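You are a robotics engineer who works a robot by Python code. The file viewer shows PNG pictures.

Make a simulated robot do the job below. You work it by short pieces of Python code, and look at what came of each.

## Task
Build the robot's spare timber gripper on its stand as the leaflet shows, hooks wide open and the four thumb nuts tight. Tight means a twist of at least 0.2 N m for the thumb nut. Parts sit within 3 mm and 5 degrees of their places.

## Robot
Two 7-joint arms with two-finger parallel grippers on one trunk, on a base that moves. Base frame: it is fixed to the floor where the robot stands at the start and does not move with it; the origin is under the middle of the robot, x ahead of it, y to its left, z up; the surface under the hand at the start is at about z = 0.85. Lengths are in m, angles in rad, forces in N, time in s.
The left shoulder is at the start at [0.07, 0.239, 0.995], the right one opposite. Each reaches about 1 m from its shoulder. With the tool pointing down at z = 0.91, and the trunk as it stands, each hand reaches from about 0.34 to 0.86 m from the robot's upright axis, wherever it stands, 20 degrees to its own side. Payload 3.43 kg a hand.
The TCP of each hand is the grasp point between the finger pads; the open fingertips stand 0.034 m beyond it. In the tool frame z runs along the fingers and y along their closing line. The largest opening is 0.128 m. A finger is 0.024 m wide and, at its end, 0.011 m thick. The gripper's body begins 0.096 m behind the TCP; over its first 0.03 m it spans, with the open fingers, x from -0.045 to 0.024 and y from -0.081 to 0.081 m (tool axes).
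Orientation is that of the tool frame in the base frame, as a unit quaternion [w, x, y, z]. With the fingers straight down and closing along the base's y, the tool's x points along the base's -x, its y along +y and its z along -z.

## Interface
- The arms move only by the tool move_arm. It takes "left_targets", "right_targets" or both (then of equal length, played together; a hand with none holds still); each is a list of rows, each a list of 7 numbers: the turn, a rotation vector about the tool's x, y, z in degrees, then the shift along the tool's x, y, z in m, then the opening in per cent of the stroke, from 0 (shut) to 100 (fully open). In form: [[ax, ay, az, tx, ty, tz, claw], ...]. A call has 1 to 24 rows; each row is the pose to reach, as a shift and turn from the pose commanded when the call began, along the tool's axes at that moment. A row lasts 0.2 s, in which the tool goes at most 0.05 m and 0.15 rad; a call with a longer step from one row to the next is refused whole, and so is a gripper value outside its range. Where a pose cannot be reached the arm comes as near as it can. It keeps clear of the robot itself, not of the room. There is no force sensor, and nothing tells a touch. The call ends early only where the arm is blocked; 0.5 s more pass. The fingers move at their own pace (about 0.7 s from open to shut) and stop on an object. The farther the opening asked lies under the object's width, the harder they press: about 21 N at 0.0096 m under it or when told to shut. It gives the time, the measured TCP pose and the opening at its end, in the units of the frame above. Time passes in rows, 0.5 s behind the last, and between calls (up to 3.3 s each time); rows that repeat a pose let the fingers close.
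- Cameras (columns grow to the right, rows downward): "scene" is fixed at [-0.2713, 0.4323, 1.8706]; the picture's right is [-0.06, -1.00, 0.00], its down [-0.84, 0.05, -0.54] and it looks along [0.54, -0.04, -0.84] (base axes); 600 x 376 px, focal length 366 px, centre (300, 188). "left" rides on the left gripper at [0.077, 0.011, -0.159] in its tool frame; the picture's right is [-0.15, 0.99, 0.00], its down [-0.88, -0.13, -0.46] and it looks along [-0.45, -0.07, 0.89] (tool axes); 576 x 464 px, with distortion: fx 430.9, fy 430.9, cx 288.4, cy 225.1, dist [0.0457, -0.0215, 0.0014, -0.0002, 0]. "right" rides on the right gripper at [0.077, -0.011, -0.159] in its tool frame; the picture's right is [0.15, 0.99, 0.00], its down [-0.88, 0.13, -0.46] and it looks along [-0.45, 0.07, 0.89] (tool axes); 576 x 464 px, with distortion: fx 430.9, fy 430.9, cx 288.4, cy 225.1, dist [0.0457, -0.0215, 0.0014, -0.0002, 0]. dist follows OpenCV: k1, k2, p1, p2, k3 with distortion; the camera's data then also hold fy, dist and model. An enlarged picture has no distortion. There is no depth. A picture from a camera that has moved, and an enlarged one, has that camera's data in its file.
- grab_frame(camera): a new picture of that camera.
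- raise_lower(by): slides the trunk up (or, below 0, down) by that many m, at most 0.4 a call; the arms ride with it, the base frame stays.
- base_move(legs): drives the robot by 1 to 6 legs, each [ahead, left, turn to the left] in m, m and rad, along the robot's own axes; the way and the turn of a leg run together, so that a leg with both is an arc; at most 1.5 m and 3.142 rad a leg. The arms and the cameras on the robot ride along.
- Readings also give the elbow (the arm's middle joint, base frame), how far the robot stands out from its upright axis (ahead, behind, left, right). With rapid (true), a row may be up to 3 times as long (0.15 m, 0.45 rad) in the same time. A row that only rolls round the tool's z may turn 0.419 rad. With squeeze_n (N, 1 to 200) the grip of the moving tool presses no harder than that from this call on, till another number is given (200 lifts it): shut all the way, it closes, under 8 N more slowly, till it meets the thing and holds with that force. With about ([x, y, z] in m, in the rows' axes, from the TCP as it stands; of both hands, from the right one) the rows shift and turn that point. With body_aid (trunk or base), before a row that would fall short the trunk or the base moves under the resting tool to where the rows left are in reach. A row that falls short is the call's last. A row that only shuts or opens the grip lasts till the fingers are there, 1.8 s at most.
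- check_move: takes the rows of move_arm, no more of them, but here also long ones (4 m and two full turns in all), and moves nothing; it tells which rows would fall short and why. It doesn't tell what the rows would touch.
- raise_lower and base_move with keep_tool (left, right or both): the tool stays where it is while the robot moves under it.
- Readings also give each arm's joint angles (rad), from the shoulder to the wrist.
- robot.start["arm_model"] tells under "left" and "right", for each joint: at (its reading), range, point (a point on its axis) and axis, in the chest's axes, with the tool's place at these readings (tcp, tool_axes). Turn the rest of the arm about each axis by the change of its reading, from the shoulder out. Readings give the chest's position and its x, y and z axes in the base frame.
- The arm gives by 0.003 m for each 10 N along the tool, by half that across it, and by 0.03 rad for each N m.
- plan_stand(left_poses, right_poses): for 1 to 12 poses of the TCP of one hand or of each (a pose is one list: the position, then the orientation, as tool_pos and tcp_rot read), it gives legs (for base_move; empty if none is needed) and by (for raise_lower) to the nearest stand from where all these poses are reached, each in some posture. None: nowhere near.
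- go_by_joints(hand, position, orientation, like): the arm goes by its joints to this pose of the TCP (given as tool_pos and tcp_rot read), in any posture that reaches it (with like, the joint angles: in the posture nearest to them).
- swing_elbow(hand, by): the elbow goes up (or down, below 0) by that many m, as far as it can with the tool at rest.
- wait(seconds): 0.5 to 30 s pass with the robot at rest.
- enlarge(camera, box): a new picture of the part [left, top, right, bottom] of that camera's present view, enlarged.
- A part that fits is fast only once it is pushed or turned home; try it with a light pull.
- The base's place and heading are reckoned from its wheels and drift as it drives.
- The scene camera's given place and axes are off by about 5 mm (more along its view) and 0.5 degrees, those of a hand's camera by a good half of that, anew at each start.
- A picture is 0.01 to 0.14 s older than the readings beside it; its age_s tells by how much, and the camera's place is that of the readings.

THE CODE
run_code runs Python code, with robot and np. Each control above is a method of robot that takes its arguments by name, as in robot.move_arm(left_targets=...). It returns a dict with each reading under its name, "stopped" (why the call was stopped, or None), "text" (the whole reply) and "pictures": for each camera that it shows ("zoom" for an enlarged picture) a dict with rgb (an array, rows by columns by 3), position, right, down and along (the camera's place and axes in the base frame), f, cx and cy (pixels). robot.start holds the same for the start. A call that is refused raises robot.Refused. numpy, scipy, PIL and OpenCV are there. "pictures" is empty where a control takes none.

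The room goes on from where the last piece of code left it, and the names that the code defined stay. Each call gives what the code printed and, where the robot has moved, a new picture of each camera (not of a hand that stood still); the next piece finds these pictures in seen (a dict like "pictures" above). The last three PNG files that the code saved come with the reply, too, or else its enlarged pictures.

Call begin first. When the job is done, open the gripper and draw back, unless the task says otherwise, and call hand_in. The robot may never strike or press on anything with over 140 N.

Request:
begin()

```text
The code runs in /workdir/runs/start0.
time: 0.0
left_tool_pos: [0.4851, 0.4915, 1.1525]
left_tcp_rot: [0.001, -0.001, 1.0, -0.001]
left_grip_width: 0.1281
left_joint angles: [-0.201, 2.342, 0.466, 1.431, 2.311, -1.801, 0.22]
left_elbow: [0.1579, 0.5372, 1.2916]
right_tool_pos: [0.602, -0.0213, 1.2243]
right_tcp_rot: [-0.001, 0.001, 1.0, 0.0]
right_grip_width: 0.1278
right_joint angles: [2.379, 0.021, -1.82, 0.749, -0.84, 2.007, -2.351]
right_elbow: [0.3732, -0.2188, 1.3013]
trunk travel left (down, up): [-0.475, 0.465]
robot x, y, heading: [0.0006, -0.0016, -0.004]
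stands out: [0.66, 0.299, 0.622, 0.304]
chest position: [0.0021, 0.0022, 0.9946]
chest axes: [[1.0, 0.0, -0.0034], [0.0, 1.0, -0.0017], [0.0034, 0.0017, 1.0]]
at 0 s; pictures: scene, right, left
```

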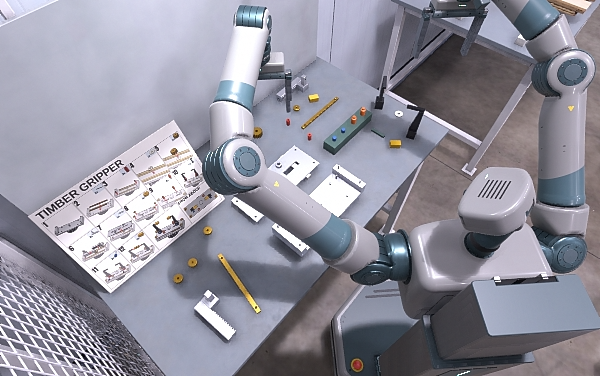

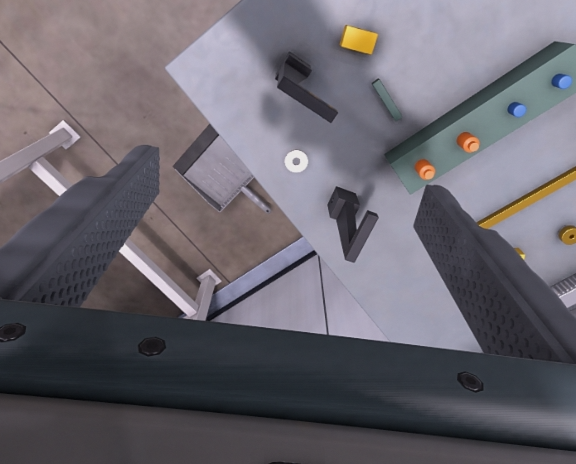

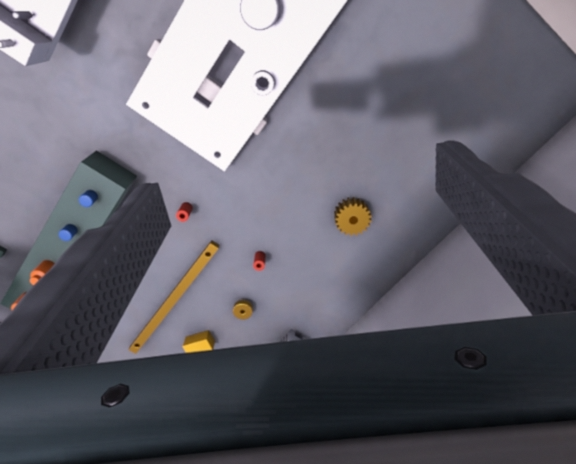

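```python
print(robot.start.keys())
print(robot.start['arm_model'])
for k,v in robot.start['pictures'].items():
    print(k,{a:b for a,b in v.items() if a!='rgb'})
r=robot.enlarge(camera='scene',box=[20,110,240,300])
r=robot.enlarge(camera='scene',box=[220,50,450,200])
r=robot.enlarge(camera='scene',box=[150,140,400,350])
```

```text
dict_keys(['stopped', 'text', 'time', 'left_tool_pos', 'left_tcp_rot', 'left_grip_width', 'left_joint angles', 'left_elbow', 'right_tool_pos', 'right_tcp_rot', 'right_grip_width', 'right_joint angles', 'right_elbow', 'trunk travel left (down, up)', 'robot x, y, heading', 'stands out', 'chest position', 'chest axes', 'pictures', 'arm_model'])
{'left': {'at': [-0.20159, 2.34171, 0.46653, 1.43152, 2.31047, -1.80083, 0.21904], 'range': [[-1.15192, 2.96706], [-0.40143, 2.56563], [-2.56563, 2.56563], [0.03491, 2.51327], [-2.86234, 2.86234], [-2.00713, 2.00713], [-3.00197, 3.00197]], 'point': [[0.0666, 0.1615, 0.0009], [0.0666, 0.2377, 0.001], [0.0842, 0.3297, 0.089], [0.156, 0.5342, 0.2988], [0.2584, 0.536, 0.3454], [0.4757, 0.4877, 0.3989], [0.476, 0.4878, 0.3439]], 'axis': [[0.0, -1.0, -0.0017], [0.9804, 0.0004, -0.1969], [-0.1372, -0.7161, -0.6844], [0.3149, 0.6235, -0.7156], [-0.9491, 0.2113, -0.2336], [-0.2164, -0.9763, -0.0039], [-0.0064, -0.0026, 1.0]], 'slides': [False, False, False, False, False, False, False], 'tcp': [0.4772, 0.4883, 0.1629], 'tool_axes': [[-1.0, -0.001, -0.0064], [-0.001, 1.0, 0.0026], [0.0064, 0.0026, -1.0]]}, 'right': {'at': [2.37976, 0.02182, -1.82038, 0.74822, -0.83863, 2.00678, -2.35113], 'range': [[-1.15192, 2.96706], [-0.40143, 2.56563], [-2.56563, 2.56563], [0.03491, 2.51327], [-2.86234, 2.86234], [-2.00713, 2.00713], [-3.00197, 3.00197]], 'point': [[0.0666, -0.165, 0.0003], [0.0666, -0.2412, 0.0002], [0.155, -0.2441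, 0.0934], [0.3675, -0.2194, 0.3061], [0.4466, -0.1739, 0.3719], [0.5922, -0.0269, 0.4698], [0.5925, -0.0267, 0.4148]], 'axis': [[0.0, -1.0, -0.0017], [0.7259, 0.0012, -0.6878], [0.6876, -0.023, 0.7257], [-0.6997, 0.2458, 0.6708], [0.6358, 0.6424, 0.4278], [-0.71, 0.7042, -0.0022], [0.0058, 0.0027, -1.0]], 'slides': [False, False, False, False, False, False, False], 'tcp': [0.5935, -0.0262, 0.2338], 'tool_axes': [[-1.0, 0.0009, -0.0058], [0.0009, 1.0, 0.0027], [0.0058, 0.0027, -1.0]]}}
scene {'position': array([-0.2713,  0.4323,  1.8706]), 'right': array([-0.0647, -0.9979,  0.    ]), 'down': array([-0.8391,  0.0544, -0.5413]), 'along': array([ 0.5401, -0.035 , -0.8409]), 'f': 366.5, 'cx': 300.0, 'cy': 188.0, 'age_s': 0.057}
right {'position': array([ 0.5239, -0.0344,  1.3827]), 'right': array([-1.465e-01,  9.893e-01, -4.000e-04]), 'down': array([0.8815, 0.1308, 0.4536]), 'along': array([ 0.4489,  0.0661, -0.8911]), 'f': 430.9, 'cx': 288.4, 'cy': 225.1, 'fy': 430.9, 'dist': array([ 0.0457, -0.0215,  0.0014, -0.0002,  0.    ]), 'model': 'radial', 'age_s': 0.049}
left {'position': array([0.4083, 0.5033, 1.3108]), 'right': array([ 0.1453,  0.9894, -0.001 ]), 'down': array([ 0.8803, -0.1288,  0.4568]), 'along': array([ 0.4518, -0.0673, -0.8896]), 'f': 430.9, 'cx': 288.4, 'cy': 225.1, 'fy': 430.9, 'dist': array([ 0.0457, -0.0215,  0.0014, -0.0002,  0.    ]), 'model': 'radial', 'age_s': 0.025}
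at 0 s; pictures: 002_zoom.png, 003_zoom.png, 004_zoom.png
```

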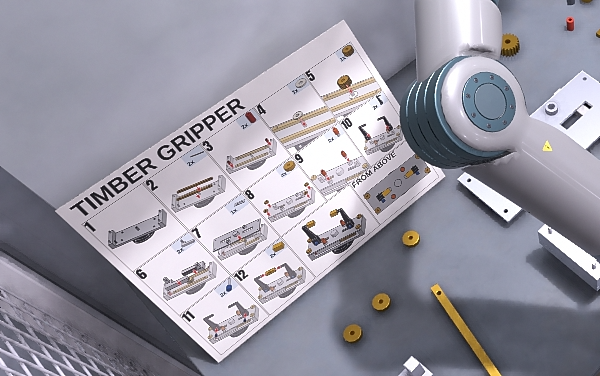

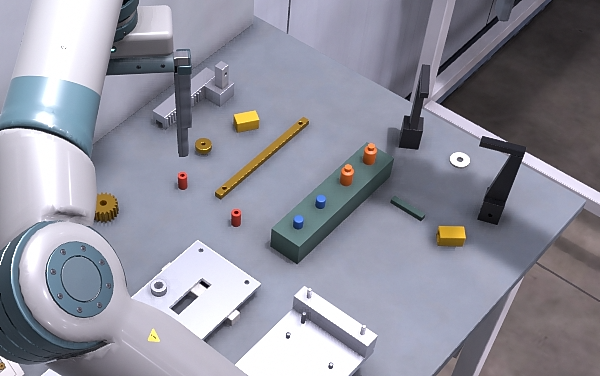

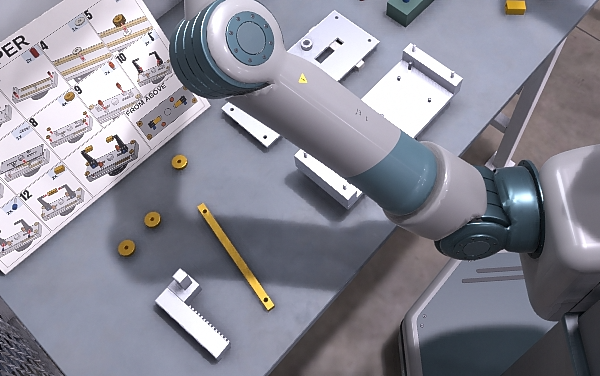

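```python
r=robot.enlarge(camera='scene',box=[35,165,135,228])
r=robot.enlarge(camera='scene',box=[110,120,210,183])
r=robot.enlarge(camera='scene',box=[65,215,165,278])
print(r['pictures']['zoom']['rgb'].shape)
```

```text
(376, 600, 3)
at 0 s; pictures: 005_zoom.png, 006_zoom.png, 007_zoom.png
```

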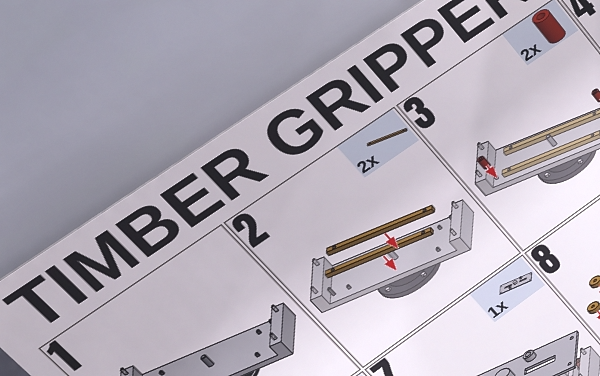

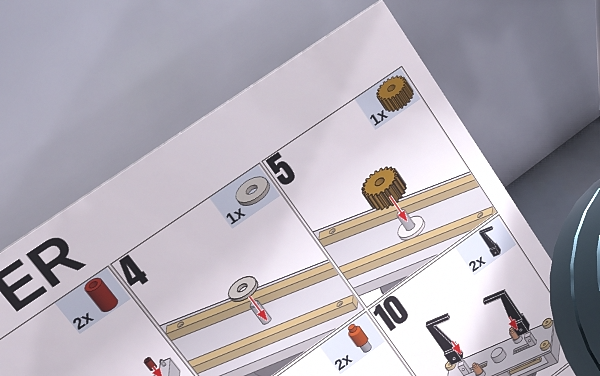

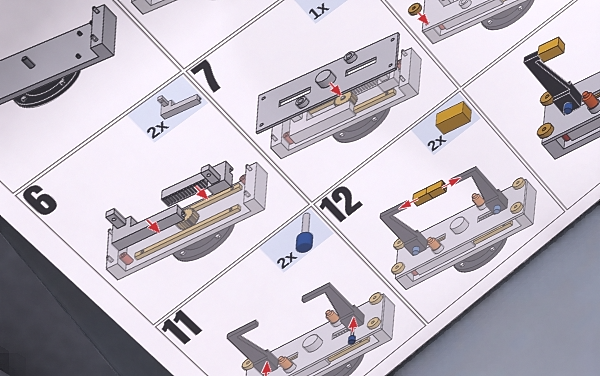

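```python
import numpy as np, cv2
from scipy.spatial.transform import Rotation as Rot
from PIL import Image
np.set_printoptions(precision=4,suppress=True,linewidth=150)
def ray(p,u,v):
    if 'dist' in p and p['dist'] is not None:
        K=np.array([[p['f'],0,p['cx']],[0,p.get('fy',p['f']),p['cy']],[0,0,1]])
        x,y=cv2.undistortPoints(np.array([[[u,v]]],float),K,np.array(p['dist'],float))[0,0]
    else:
        x=(u-p['cx'])/p['f']; y=(v-p['cy'])/p['f']
    d=x*np.array(p['right'])+y*np.array(p['down'])+np.array(p['along'])
    return np.array(p['position'],float),d/np.linalg.norm(d)
def hit(p,u,v,z=0.85):
    o,d=ray(p,u,v); return o+d*(z-o[2])/d[2]
def proj(p,X):
    X=np.atleast_2d(np.array(X,float))-np.array(p['position'])
    c=np.stack([X@p['right'],X@p['down'],X@p['along']],1)
    x=c[:,0]/c[:,2];y=c[:,1]/c[:,2]
    if 'dist' in p and p['dist'] is not None:
        k1,k2,p1,p2,k3=p['dist'];r2=x*x+y*y;f=1+k1*r2+k2*r2*r2+k3*r2**3
        x,y=x*f+2*p1*x*y+p2*(r2+2*x*x),y*f+p1*(r2+2*y*y)+2*p2*x*y
    return np.stack([x*p['f']+p['cx'],y*p['f']+p['cy']],1)
def tri(obs):
    A=np.zeros((3,3));b=np.zeros(3)
    for p,u,v in obs:
        o,d=ray(p,u,v);M=np.eye(3)-np.outer(d,d);A+=M;b+=M@o
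    X=np.linalg.solve(A,b)
    return X,[float(np.linalg.norm(proj(p,X)[0]-[u,v])) for p,u,v in obs]
S=robot.start['pictures']['scene'];L0=robot.start['pictures']['left'];R0=robot.start['pictures']['right']
for n,(u,v) in dict(tc1=(449,130),tc2=(318,58),tc3=(235,372),leafL=(109,293),leafR=(224,199),tleft=(110,305),tfl=(165,373),gear=(257,132),red1=(288,123),red2=(309,138),washer=(398,114),hook1=(379,107),hook2=(411,135),pad1=(396,144),pad2=(314,98),rail1a=(302,126),rail1b=(337,98),rail2a=(221,255),rail2b=(258,311),n1=(208,231),n2=(193,263),n3=(179,278),n4=(296,108),rack1=(214,320),rack2=(293,88),base1=(350,180),base2=(290,240),cov1=(305,158),cov2=(248,210),blk=(348,131)).items():
    print(n,hit(S,u,v))
print(tri([(S,398,114),(R0,296,161)]))
print(tri([(S,257,132),(L0,353,219)]))
print(tri([(S,449,130),(R0,165,68)]))
```

```text
tc1 [ 0.6025 -0.1749  0.85  ]
tc2 [1.0413 0.2698 0.85  ]
tc3 [-0.1518  0.5876  0.85  ]
leafL [0.0704 0.9453 0.85  ]
leafR [0.3578 0.639  0.85  ]
tleft [0.0366 0.9354 0.85  ]
tfl [-0.1427  0.7621  0.85  ]
gear [0.6385 0.5316 0.85  ]
red1 [0.6755 0.4159 0.85  ]
red2 [0.5975 0.3433 0.85  ]
washer [ 0.6944 -0.0041  0.85  ]
hook1 [0.7356 0.0614 0.85  ]
hook2 [ 0.5877 -0.0295  0.85  ]
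pad1 [0.5493 0.0339 0.85  ]
pad2 [0.8008 0.3076 0.85  ]
rail1a [0.6572 0.3647 0.85  ]
rail1b [0.7949 0.2174 0.85  ]
rail2a [0.1638 0.6387 0.85  ]
rail2b [-0.0059  0.5297  0.85  ]
n1 [0.2454 0.6827 0.85  ]
n2 [0.144  0.7191 0.85  ]
n3 [0.1012 0.7549 0.85  ]
n4 [0.751  0.3815 0.85  ]
rack1 [-0.022   0.6478  0.85  ]
rack2 [0.8628 0.387  0.85  ]
base1 [0.4052 0.2202 0.85  ]
base2 [0.1989 0.4322 0.85  ]
cov1 [0.5075 0.3643 0.85  ]
cov2 [0.3117 0.5607 0.85  ]
blk [0.6217 0.1974 0.85  ]
(array([ 0.6964, -0.0015,  0.8508]), [0.8995074268108721, 2.647160852937238])
(array([0.6536, 0.5403, 0.8336]), [1.9055581397385268, 5.799196218628279])
(array([ 0.6091, -0.1732,  0.8442]), [1.5298454925298886, 5.012168021583872])
at 0 s; pictures: none, as the robot has not moved
```

```python
r=robot.enlarge(camera='scene',box=[260,160,600,376])
r=robot.enlarge(camera='scene',box=[300,0,600,200])
for (u,v) in [(331,322),(360,290),(340,365)]:
    print(hit(S,u,v,0.25))
```

```text
[0.0841 0.277  0.25  ]
[0.2125 0.1328 0.25  ]
[-0.0834  0.2594  0.25  ]
at 0 s; pictures: 008_zoom.png, 009_zoom.png
```

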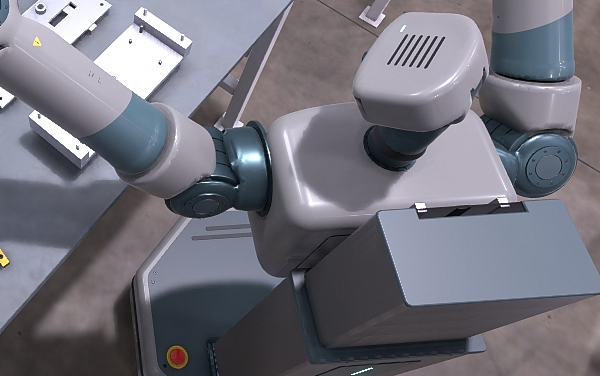

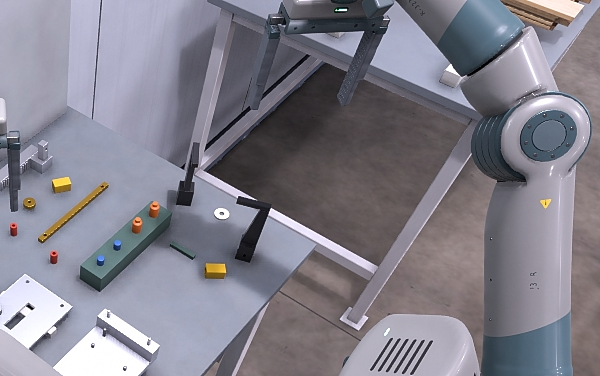

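```python
ST={'r':robot.start}
def q2R(q): return Rot.from_quat([q[1],q[2],q[3],q[0]]).as_matrix()
def R2q(R):
    q=Rot.from_matrix(R).as_quat(); return [float(q[3]),float(q[0]),float(q[1]),float(q[2])]
def pose(h,r=None):
    r=r or ST['r']; return np.array(r[h+'_tool_pos'],float),q2R(r[h+'_tcp_rot'])
def upd(r):
    ST['r']=r
    if r.get('stopped'): print('STOPPED:',r['stopped'])
    return r
GR={'left':100.,'right':100.}
def rows_to(h,p,R,grip=None,vmax=0.04,wmax=0.13,frm=None):
    p0,R0=frm if frm is not None else pose(h)
    t=R0.T@(np.array(p)-p0); rv=Rot.from_matrix(R0.T@R).as_rotvec()
    n=int(max(1,np.ceil(np.linalg.norm(t)/vmax),np.ceil(np.linalg.norm(rv)/wmax)))
    g=GR[h] if grip is None else grip
    return [list(map(float,np.degrees(rv*k/n)))+list(map(float,t*k/n))+[float(g)] for k in range(1,n+1)]
r=upd(robot.move_arm(left_targets=rows_to('left',[0.485,0.33,1.18],np.diag([-1.,1,-1]))))
print(r['text'])
r=upd(robot.base_move(legs=[[0,0,0.785]]))
print(r['text'])
```

```text
time: 2.4
left_tool_pos: [0.4849, 0.3293, 1.1814]
left_tcp_rot: [0.0, -0.001, 1.0, -0.001]
left_grip_width: 0.1281
left_joint angles: [-0.309, 2.47, 0.782, 1.546, 2.433, -1.791, 0.583]
left_elbow: [0.1983, 0.4863, 1.3205]
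right_tool_pos: [0.6019, -0.0214, 1.2244]
right_tcp_rot: [-0.001, 0.0, 1.0, -0.001]
right_grip_width: 0.1278
right_joint angles: [2.379, 0.019, -1.82, 0.745, -0.84, 2.009, -2.351]
right_elbow: [0.3748, -0.2155, 1.2996]
left joints allow a turn about the tool's z of: [3.665, -2.443]
trunk travel left (down, up): [-0.475, 0.465]
robot x, y, heading: [0.0006, -0.0016, -0.004]
stands out: [0.66, 0.299, 0.578, 0.304]
chest position: [0.0021, 0.0018, 0.9947]
chest axes: [[1.0, 0.0, -0.0035], [0.0, 1.0, -0.0013], [0.0035, 0.0013, 1.0]]
time: 4.7
left_tool_pos: [0.1136, 0.5743, 1.1815]
left_tcp_rot: [0.0, -0.38, 0.925, -0.001]
left_grip_width: 0.1281
left_joint angles: [-0.309, 2.47, 0.784, 1.548, 2.433, -1.789, 0.585]
left_elbow: [-0.2021, 0.4884, 1.3207]
right_tool_pos: [0.4437, 0.4065, 1.2247]
right_tcp_rot: [-0.001, -0.38, 0.925, -0.002]
right_grip_width: 0.1278
right_joint angles: [2.379, 0.019, -1.82, 0.745, -0.84, 2.011, -2.353]
right_elbow: [0.4155, 0.1071, 1.2983]
trunk travel left (down, up): [-0.475, 0.465]
robot x, y, heading: [0.0033, -0.0013, 0.781]
stands out: [0.66, 0.299, 0.579, 0.303]
chest position: [-0.0001, 0.0041, 0.9941]
chest axes: [[0.712, 0.7021, -0.0032], [-0.7021, 0.712, -0.0022], [0.0007, 0.0038, 1.0]]
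at 5 s; pictures: scene, right, left
```

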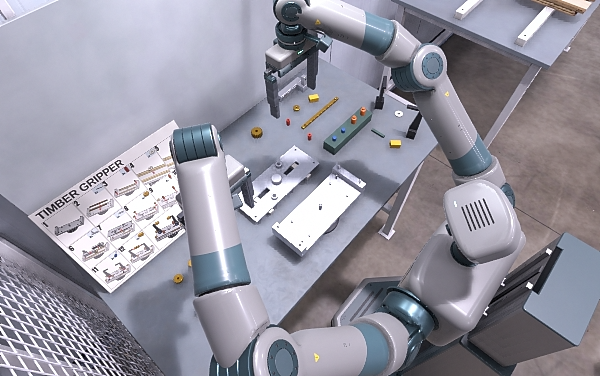

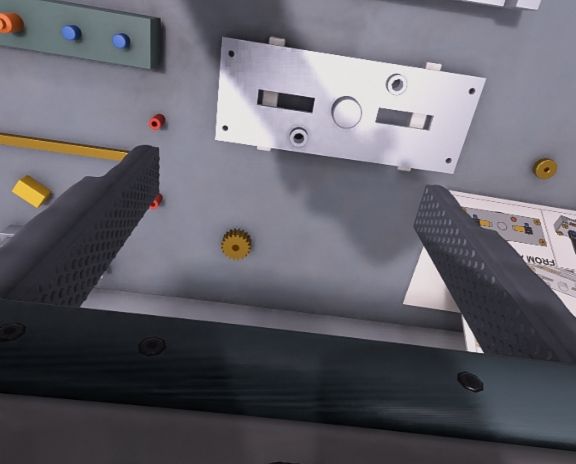

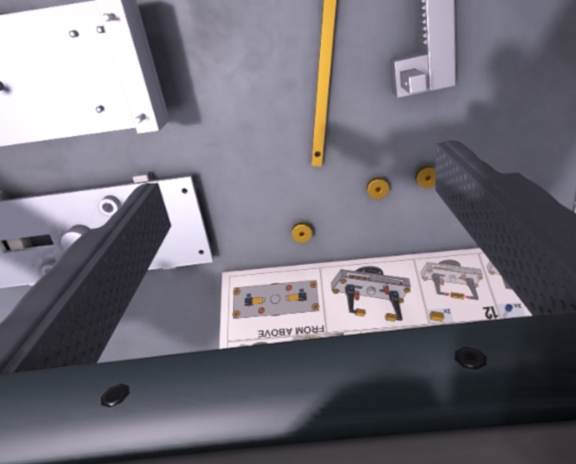

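```python
RW=Rot.from_euler('z',np.pi/4).as_matrix()  # base = RW @ W
def Wp(p):
    q=dict(p)
    for k in ('position','right','down','along'): q[k]=RW.T@np.array(p[k],float)
    return q
def pose(h,r=None):
    r=r or ST['r']; return RW.T@np.array(r[h+'_tool_pos'],float),RW.T@q2R(r[h+'_tcp_rot'])
DOWN=np.diag([-1.,1,-1])
def Rz(d): return Rot.from_euler('z',d,degrees=True).as_matrix()
def Ry(d): return Rot.from_euler('y',d,degrees=True).as_matrix()
def Rx(d): return Rot.from_euler('x',d,degrees=True).as_matrix()
SW=Wp(S)
for (u,v),(u2,v2) in [((109,293),(36,216)),((224,199),(173,121))]:
    b=hit(SW,u,v); print(b)
    for z in (0.9,0.95,1.0,1.05,1.1):
        t=hit(SW,u2,v2,z); print('  ',t,np.linalg.norm(t-b))
print(pose('left'),pose('right'))
```

```text
[0.7182 0.6187 0.85  ]
   [1.0556 0.6262 0.9   ] 0.34113890144160786
   [1.0071 0.6195 0.95  ] 0.3056805813554974
   [0.9585 0.6129 1.    ] 0.2833728848265295
   [0.91   0.6063 1.05  ] 0.2774066909575384
   [0.8615 0.5997 1.1   ] 0.28879656995390307
[0.7048 0.1988 0.85  ]
   [1.0544 0.1136 0.9   ] 0.363275144457762
   [1.0059 0.1334 0.95  ] 0.32397655356700417
   [0.9575 0.1531 1.    ] 0.29737218675251537
   [0.909  0.1729 1.05  ] 0.28701404348788406
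   [0.8606 0.1927 1.1   ] 0.29462066861819175
(array([0.4864, 0.3258, 1.1815]), array([[-1.    ,  0.0058, -0.0008],
       [ 0.0058,  1.    , -0.0018],
       [ 0.0008, -0.0018, -1.    ]])) (array([ 0.6012, -0.0263,  1.2247]), array([[-1.    ,  0.0058, -0.0034],
       [ 0.0058,  1.    , -0.0029],
       [ 0.0034, -0.0029, -1.    ]]))
at 5 s; pictures: none, as the robot has not moved
```

```python
def mv(h,p,R,grip=None,vmax=0.04,wmax=0.13,**kw):
    rows=rows_to(h,p,R,grip,vmax,wmax)
    if grip is not None: GR[h]=grip
    assert len(rows)<=24,len(rows)
    return upd(robot.move_arm(**{h+'_targets':rows},**kw))
r=mv('left',[0.63,0.385,1.125],Ry(-35)@DOWN)
print(pose('left'),r['left_joint angles'])
```

```text
(array([0.63  , 0.385 , 1.1251]), array([[-0.8212,  0.0058,  0.5707],
       [ 0.0039,  1.    , -0.0046],
       [-0.5707, -0.0015, -0.8212]])) [-0.351, 2.288, 0.712, 1.731, 1.922, -1.168, 0.637]
at 6 s; pictures: scene, left
```

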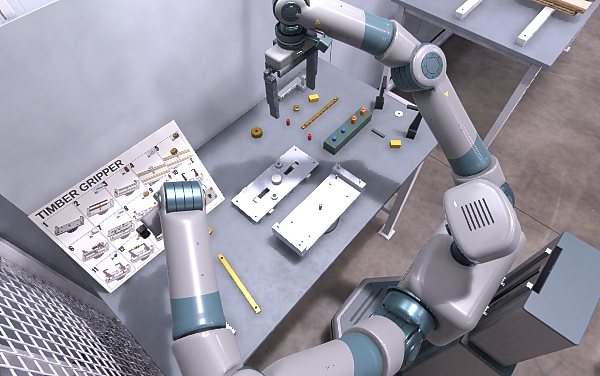

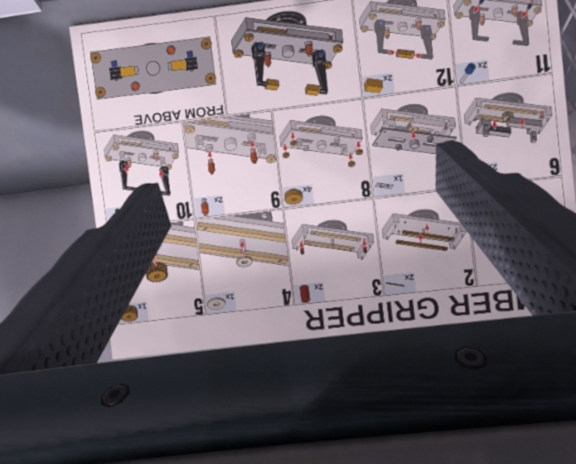

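```python
def zoom(cam,box):
    return Wp(robot.enlarge(camera=cam,box=[int(round(b)) for b in box])['pictures']['zoom'])
def zc(cam,u,v,w=96):
    W_,H_=(600,376) if cam=='scene' else (576,464)
    h=w*H_/W_
    l=min(max(u-w/2,0),W_-w);t=min(max(v-h/2,0),H_-h)
    return zoom(cam,[l,t,l+w,t+h])
def save(name,ims,cols=2,rot=False):
    ims=[(i['rgb'] if isinstance(i,dict) else i) for i in ims]
    ims=[np.ascontiguousarray(i[::-1,::-1]) if rot else i for i in ims]
    H=max(i.shape[0] for i in ims);W_=max(i.shape[1] for i in ims)
    rows=(len(ims)+cols-1)//cols;cols=min(cols,len(ims))
    o=np.zeros((H*rows,W_*cols,3),np.uint8)
    for k,i in enumerate(ims): o[(k//cols)*H:(k//cols)*H+i.shape[0],(k%cols)*W_:(k%cols)*W_+i.shape[1]]=i
    Image.fromarray(o).save(name)
a=[zc('left',425,240,110),zc('left',333,248,110),zc('left',245,262,110),zc('left',415,142,110)]
save('lf1.png',a,rot=True)
a=[zc('left',322,152,110),zc('left',232,160,110),zc('left',143,165,110),zc('left',508,128,110)]
save('lf2.png',a,rot=True)
a=[zc('left',500,35,110),zc('left',405,45,110),zc('left',288,55,140),zc('left',153,70,140)]
save('lf3.png',a,rot=True)
```

```text
at 6 s; pictures: lf1.png, lf2.png, lf3.png
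```

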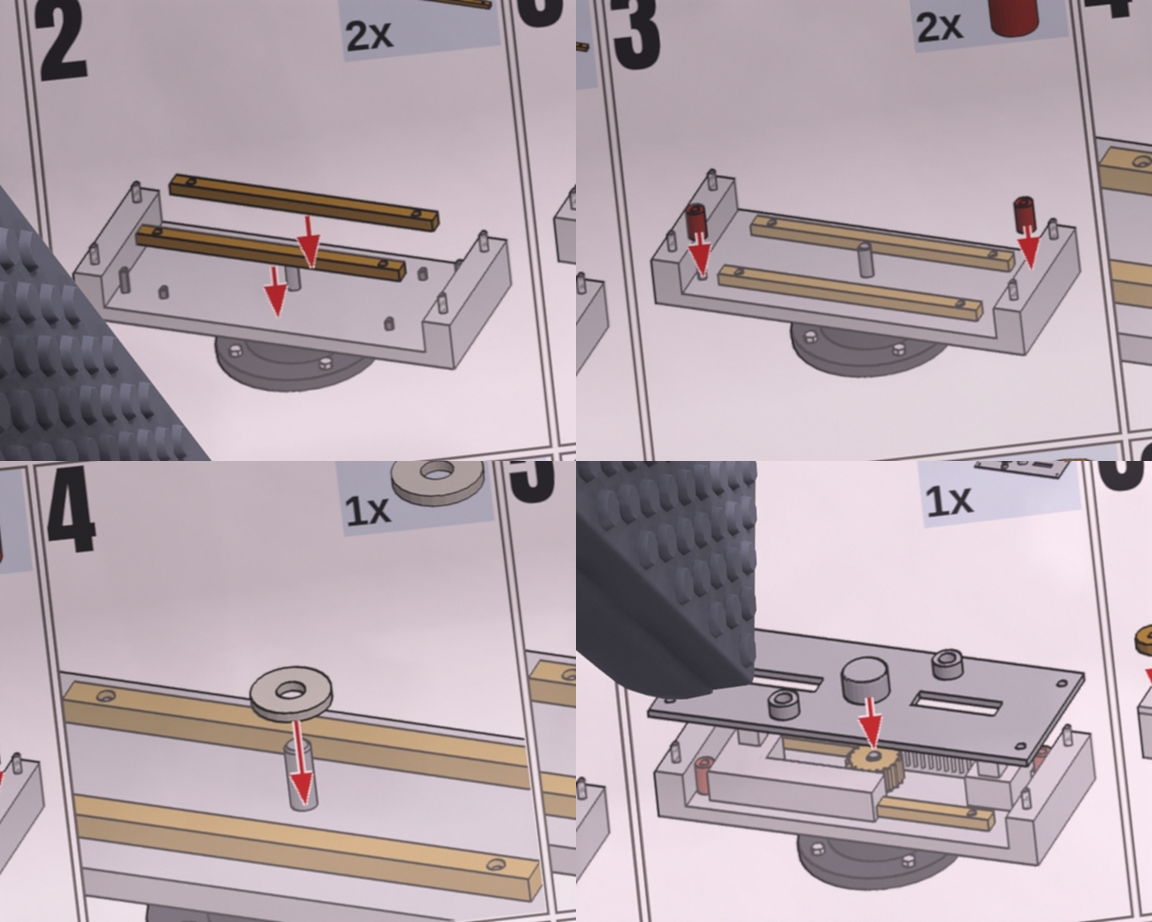

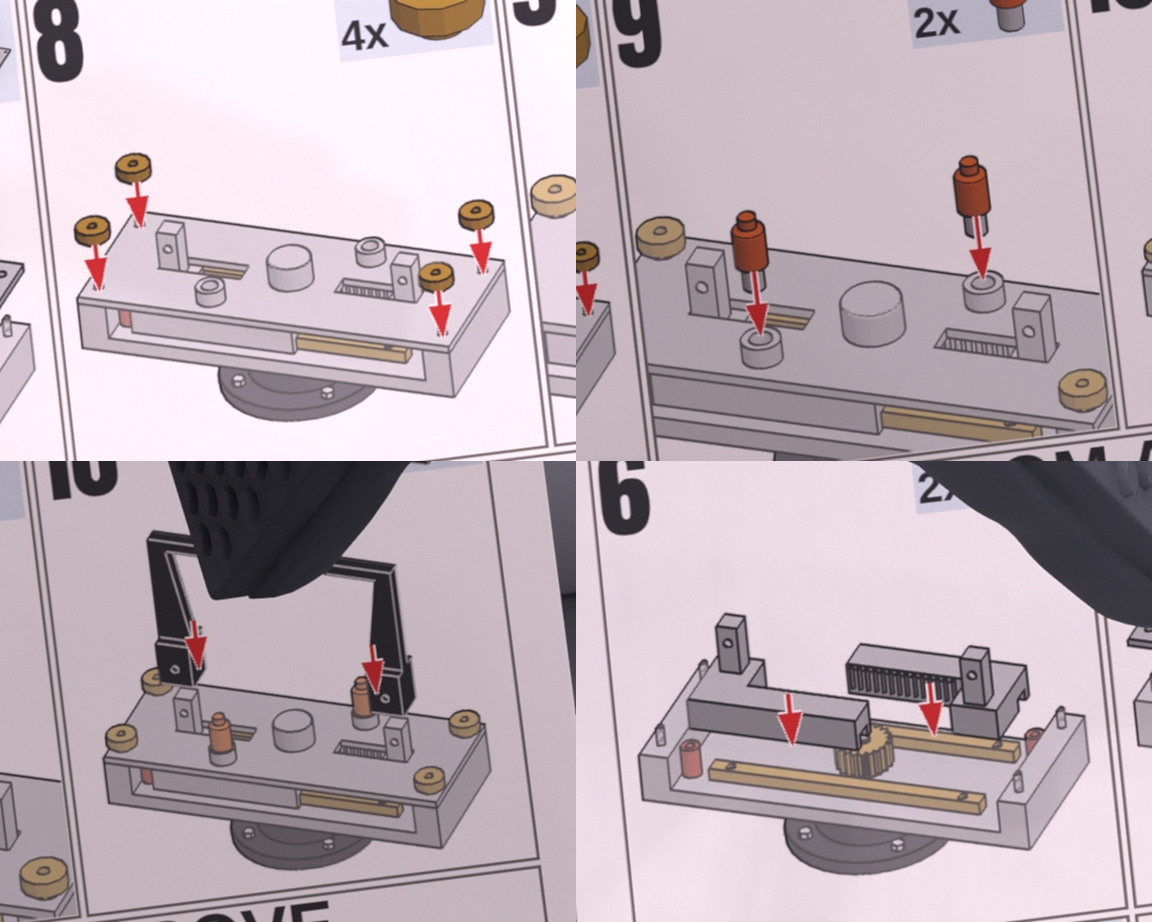

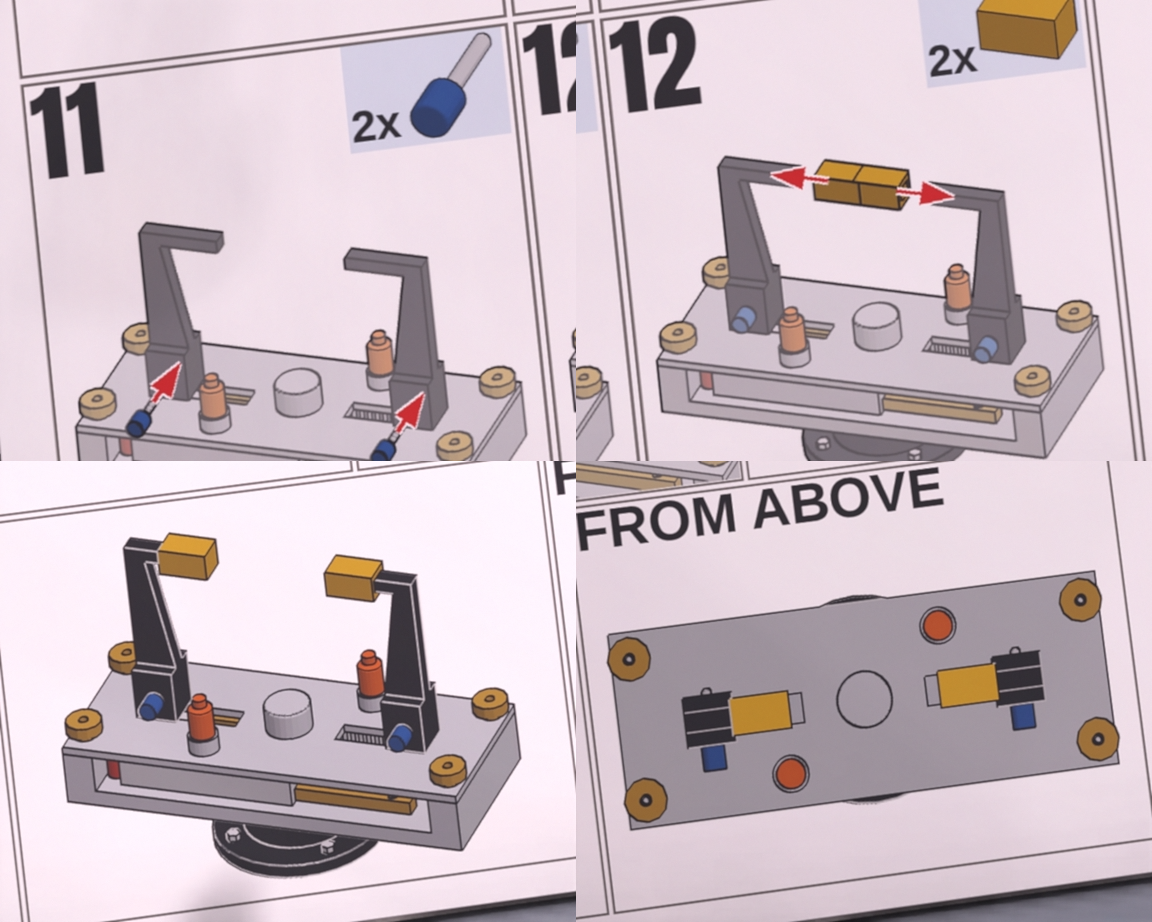

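```python
r=mv('left',[0.65,0.30,1.165],Ry(-42)@DOWN)
a=[zc('left',245,190,130),zc('left',245,110,110),zc('left',335,110,110),zc('left',420,100,110)]
save('lf1.png',a,rot=True)
```

```text
at 8 s; pictures: scene, left, lf1.png
```

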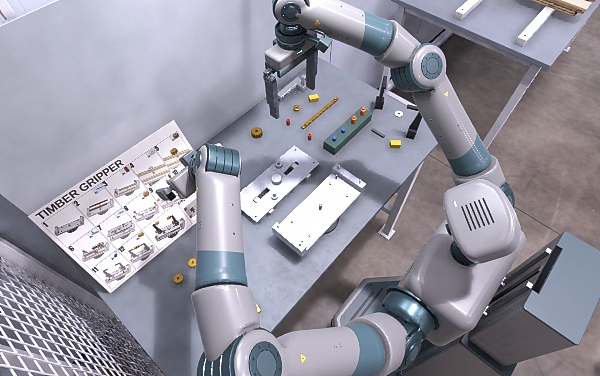

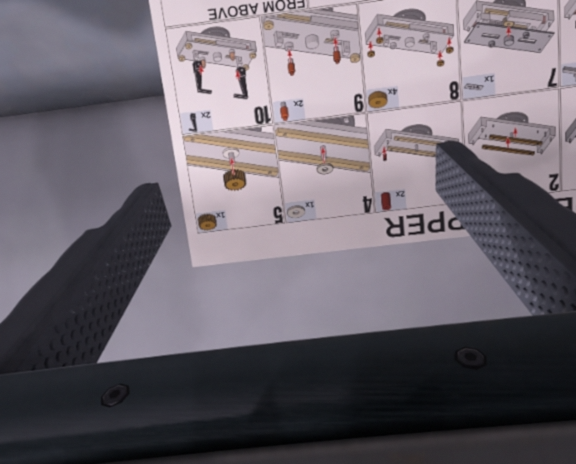

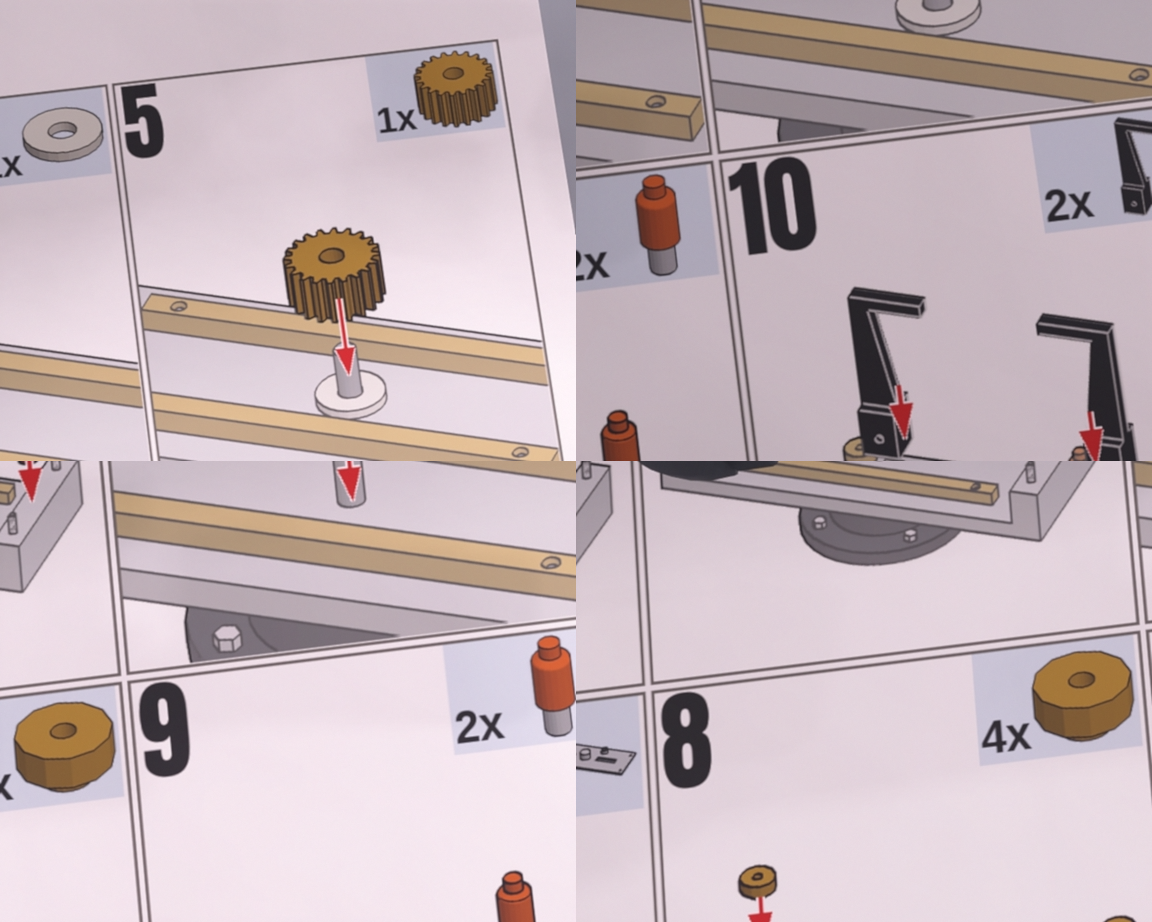

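```python
a=[zc('scene',318,208,130),zc('scene',275,183,130),zc('scene',300,108,100),zc('scene',385,115,110)]
save('s1.png',a)
a=[zc('left',508,55,110),zc('left',222,68,110),zc('left',508,145,110),zc('left',320,65,120)]
save('lf1.png',a,rot=True)
```

```text
at 8 s; pictures: s1.png, lf1.png
```

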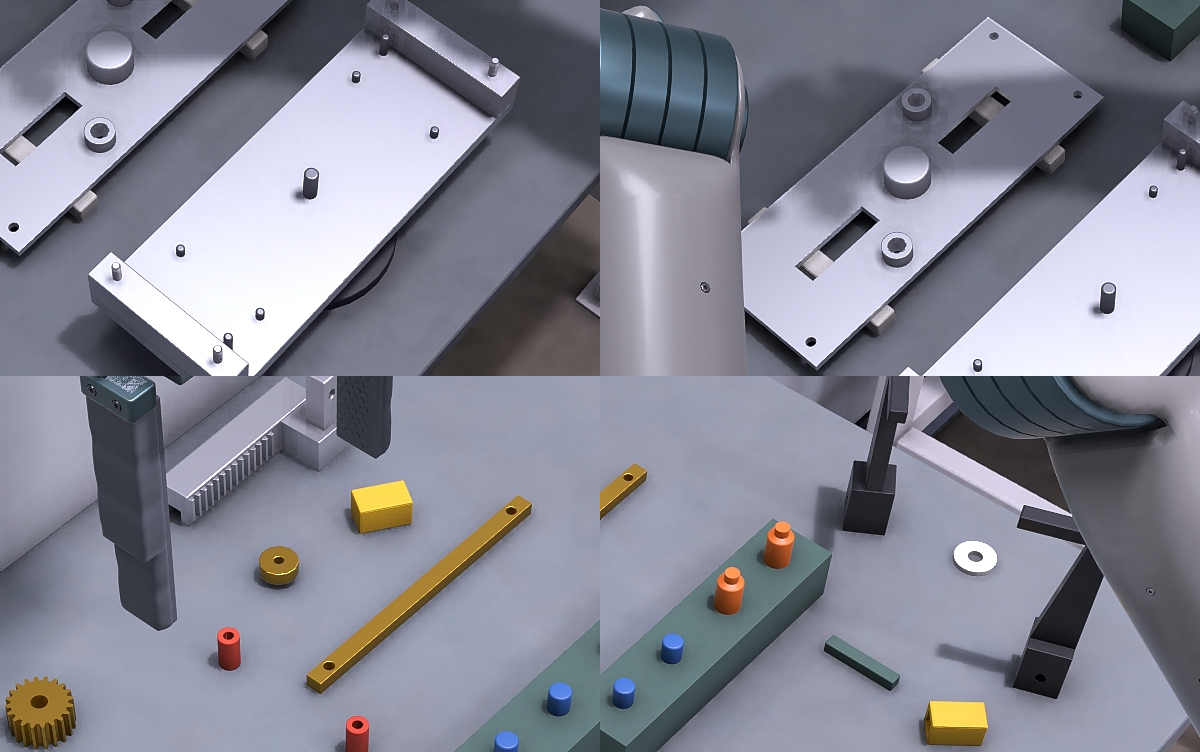

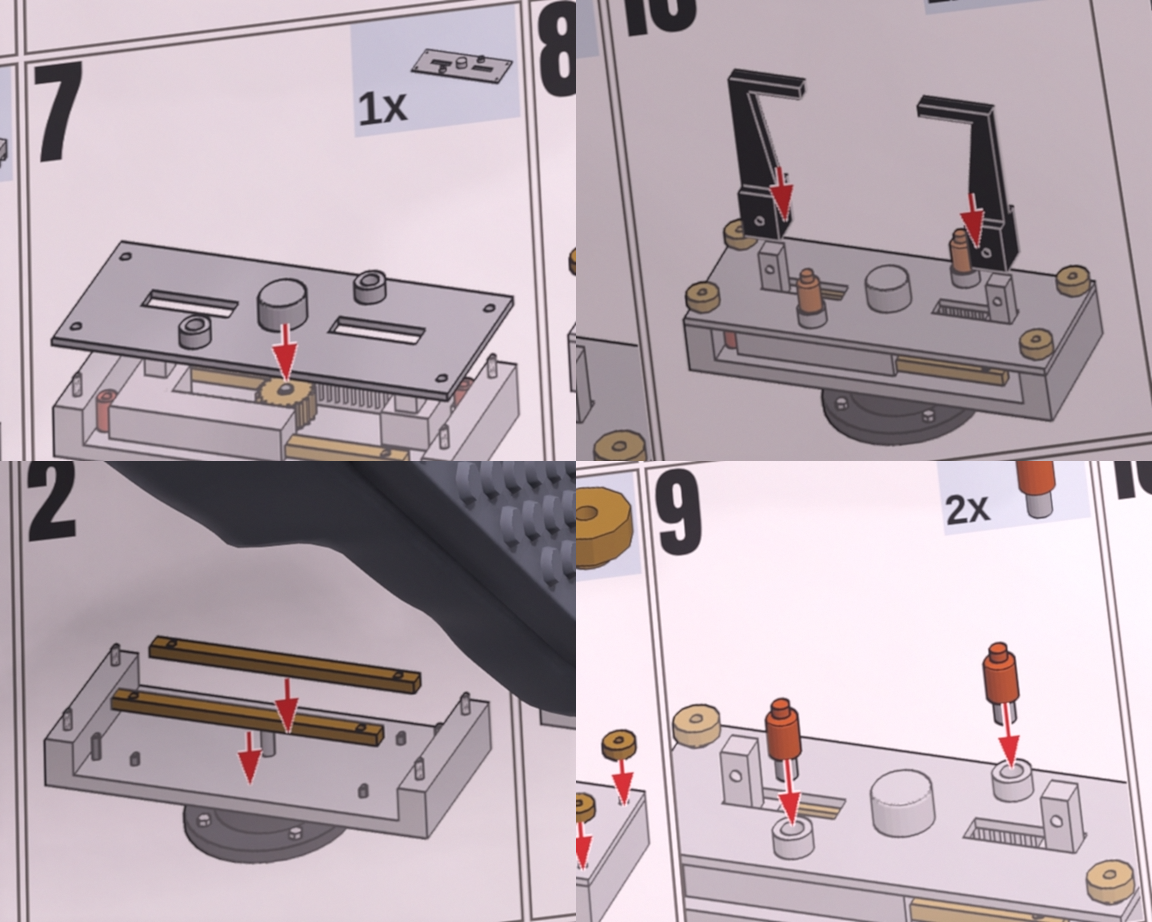

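```python
r=mv('left',[0.50,0.40,1.12],DOWN)
r=mv('right',[0.50,0.0,1.08],DOWN)
print(r['text'])
z=zc('right',288,150,200)
print({k:v for k,v in z.items() if k!='rgb'})
print({k:v for k,v in Wp(r['pictures']['right']).items() if k!='rgb'})
```

```text
time: 11.6
left_tool_pos: [0.0714, 0.6343, 1.1203]
left_tcp_rot: [0.001, -0.382, 0.924, -0.001]
left_grip_width: 0.1281
left_joint angles: [-0.337, 2.316, 0.724, 1.613, 2.29, -1.752, 0.515]
left_elbow: [-0.2389, 0.5189, 1.2761]
right_tool_pos: [0.3539, 0.3499, 1.0806]
right_tcp_rot: [-0.001, -0.384, 0.923, -0.002]
right_grip_width: 0.1278
right_joint angles: [2.382, 0.244, -1.801, 1.593, -0.791, 1.569, -1.897]
right_elbow: [0.4793, 0.0347, 1.2958]
right joints allow a turn about the tool's z of: [5.411, -1.396]
trunk travel left (down, up): [-0.475, 0.465]
robot x, y, heading: [0.0033, -0.0013, 0.781]
stands out: [0.549, 0.299, 0.628, 0.383]
chest position: [0.0015, 0.0031, 0.9938]
chest axes: [[0.712, 0.7021, -0.0033], [-0.7021, 0.712, -0.0013], [0.0014, 0.0033, 1.0]]
{'position': array([ 0.4212, -0.0139,  1.2402]), 'right': array([-0.1483,  0.9889, -0.0017]), 'down': array([0.8821, 0.133 , 0.4519]), 'along': array([ 0.4471,  0.0655, -0.892 ]), 'f': 1231.0, 'cx': 288.9, 'cy': 444.0, 'age_s': 0.036}
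Traceback (most recent call last):
  File "code11", line 6, in <module>
    print({k:v for k,v in Wp(r['pictures']['right']).items() if k!='rgb'})
                             ~~~~~~~~~~~~~^^^^^^^^^
KeyError: 'right'
at 12 s; pictures: scene, right, left, 043_zoom.png
```

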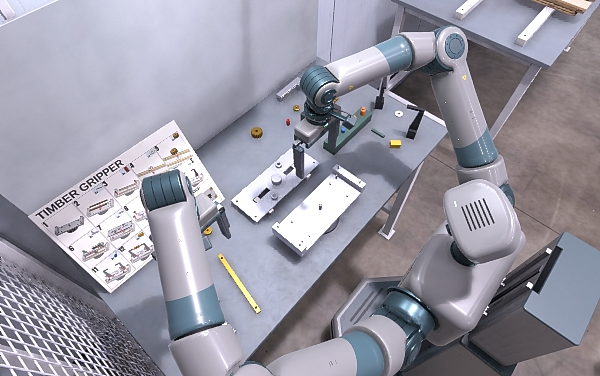

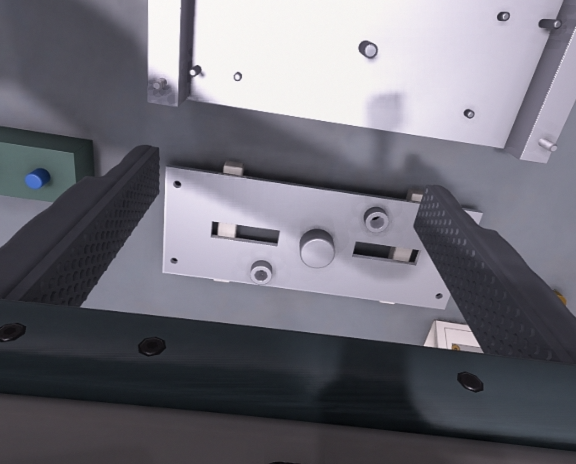

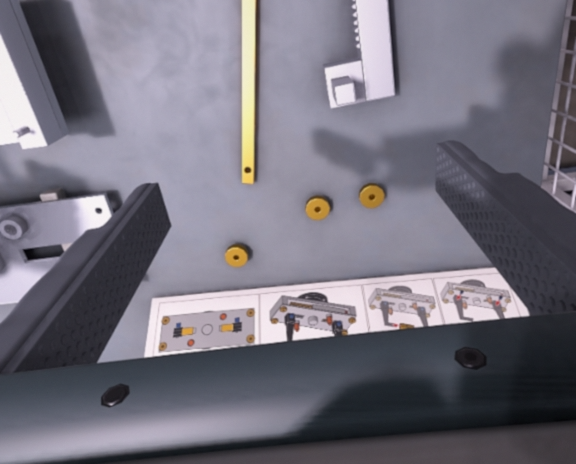

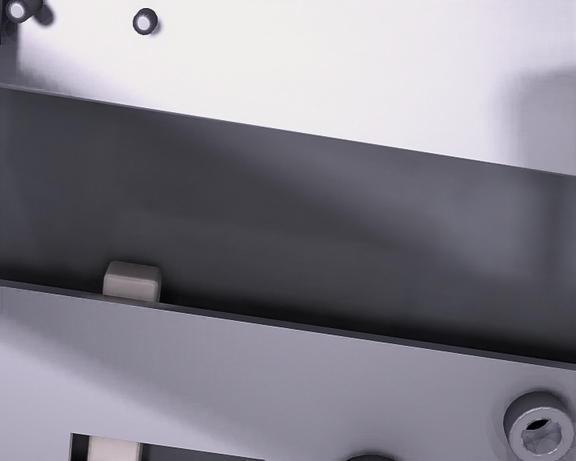

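```python
a=[zc('right',u,v,96) for u,v in [(180,188),(365,48),(205,75),(500,115)]]
save('s1.png',a)
a=[zc('right',u,v,96) for u,v in [(375,218),(315,248),(432,292),(535,35)]]
save('s2.png',a)
```

```text
at 12 s; pictures: s1.png, s2.png
```

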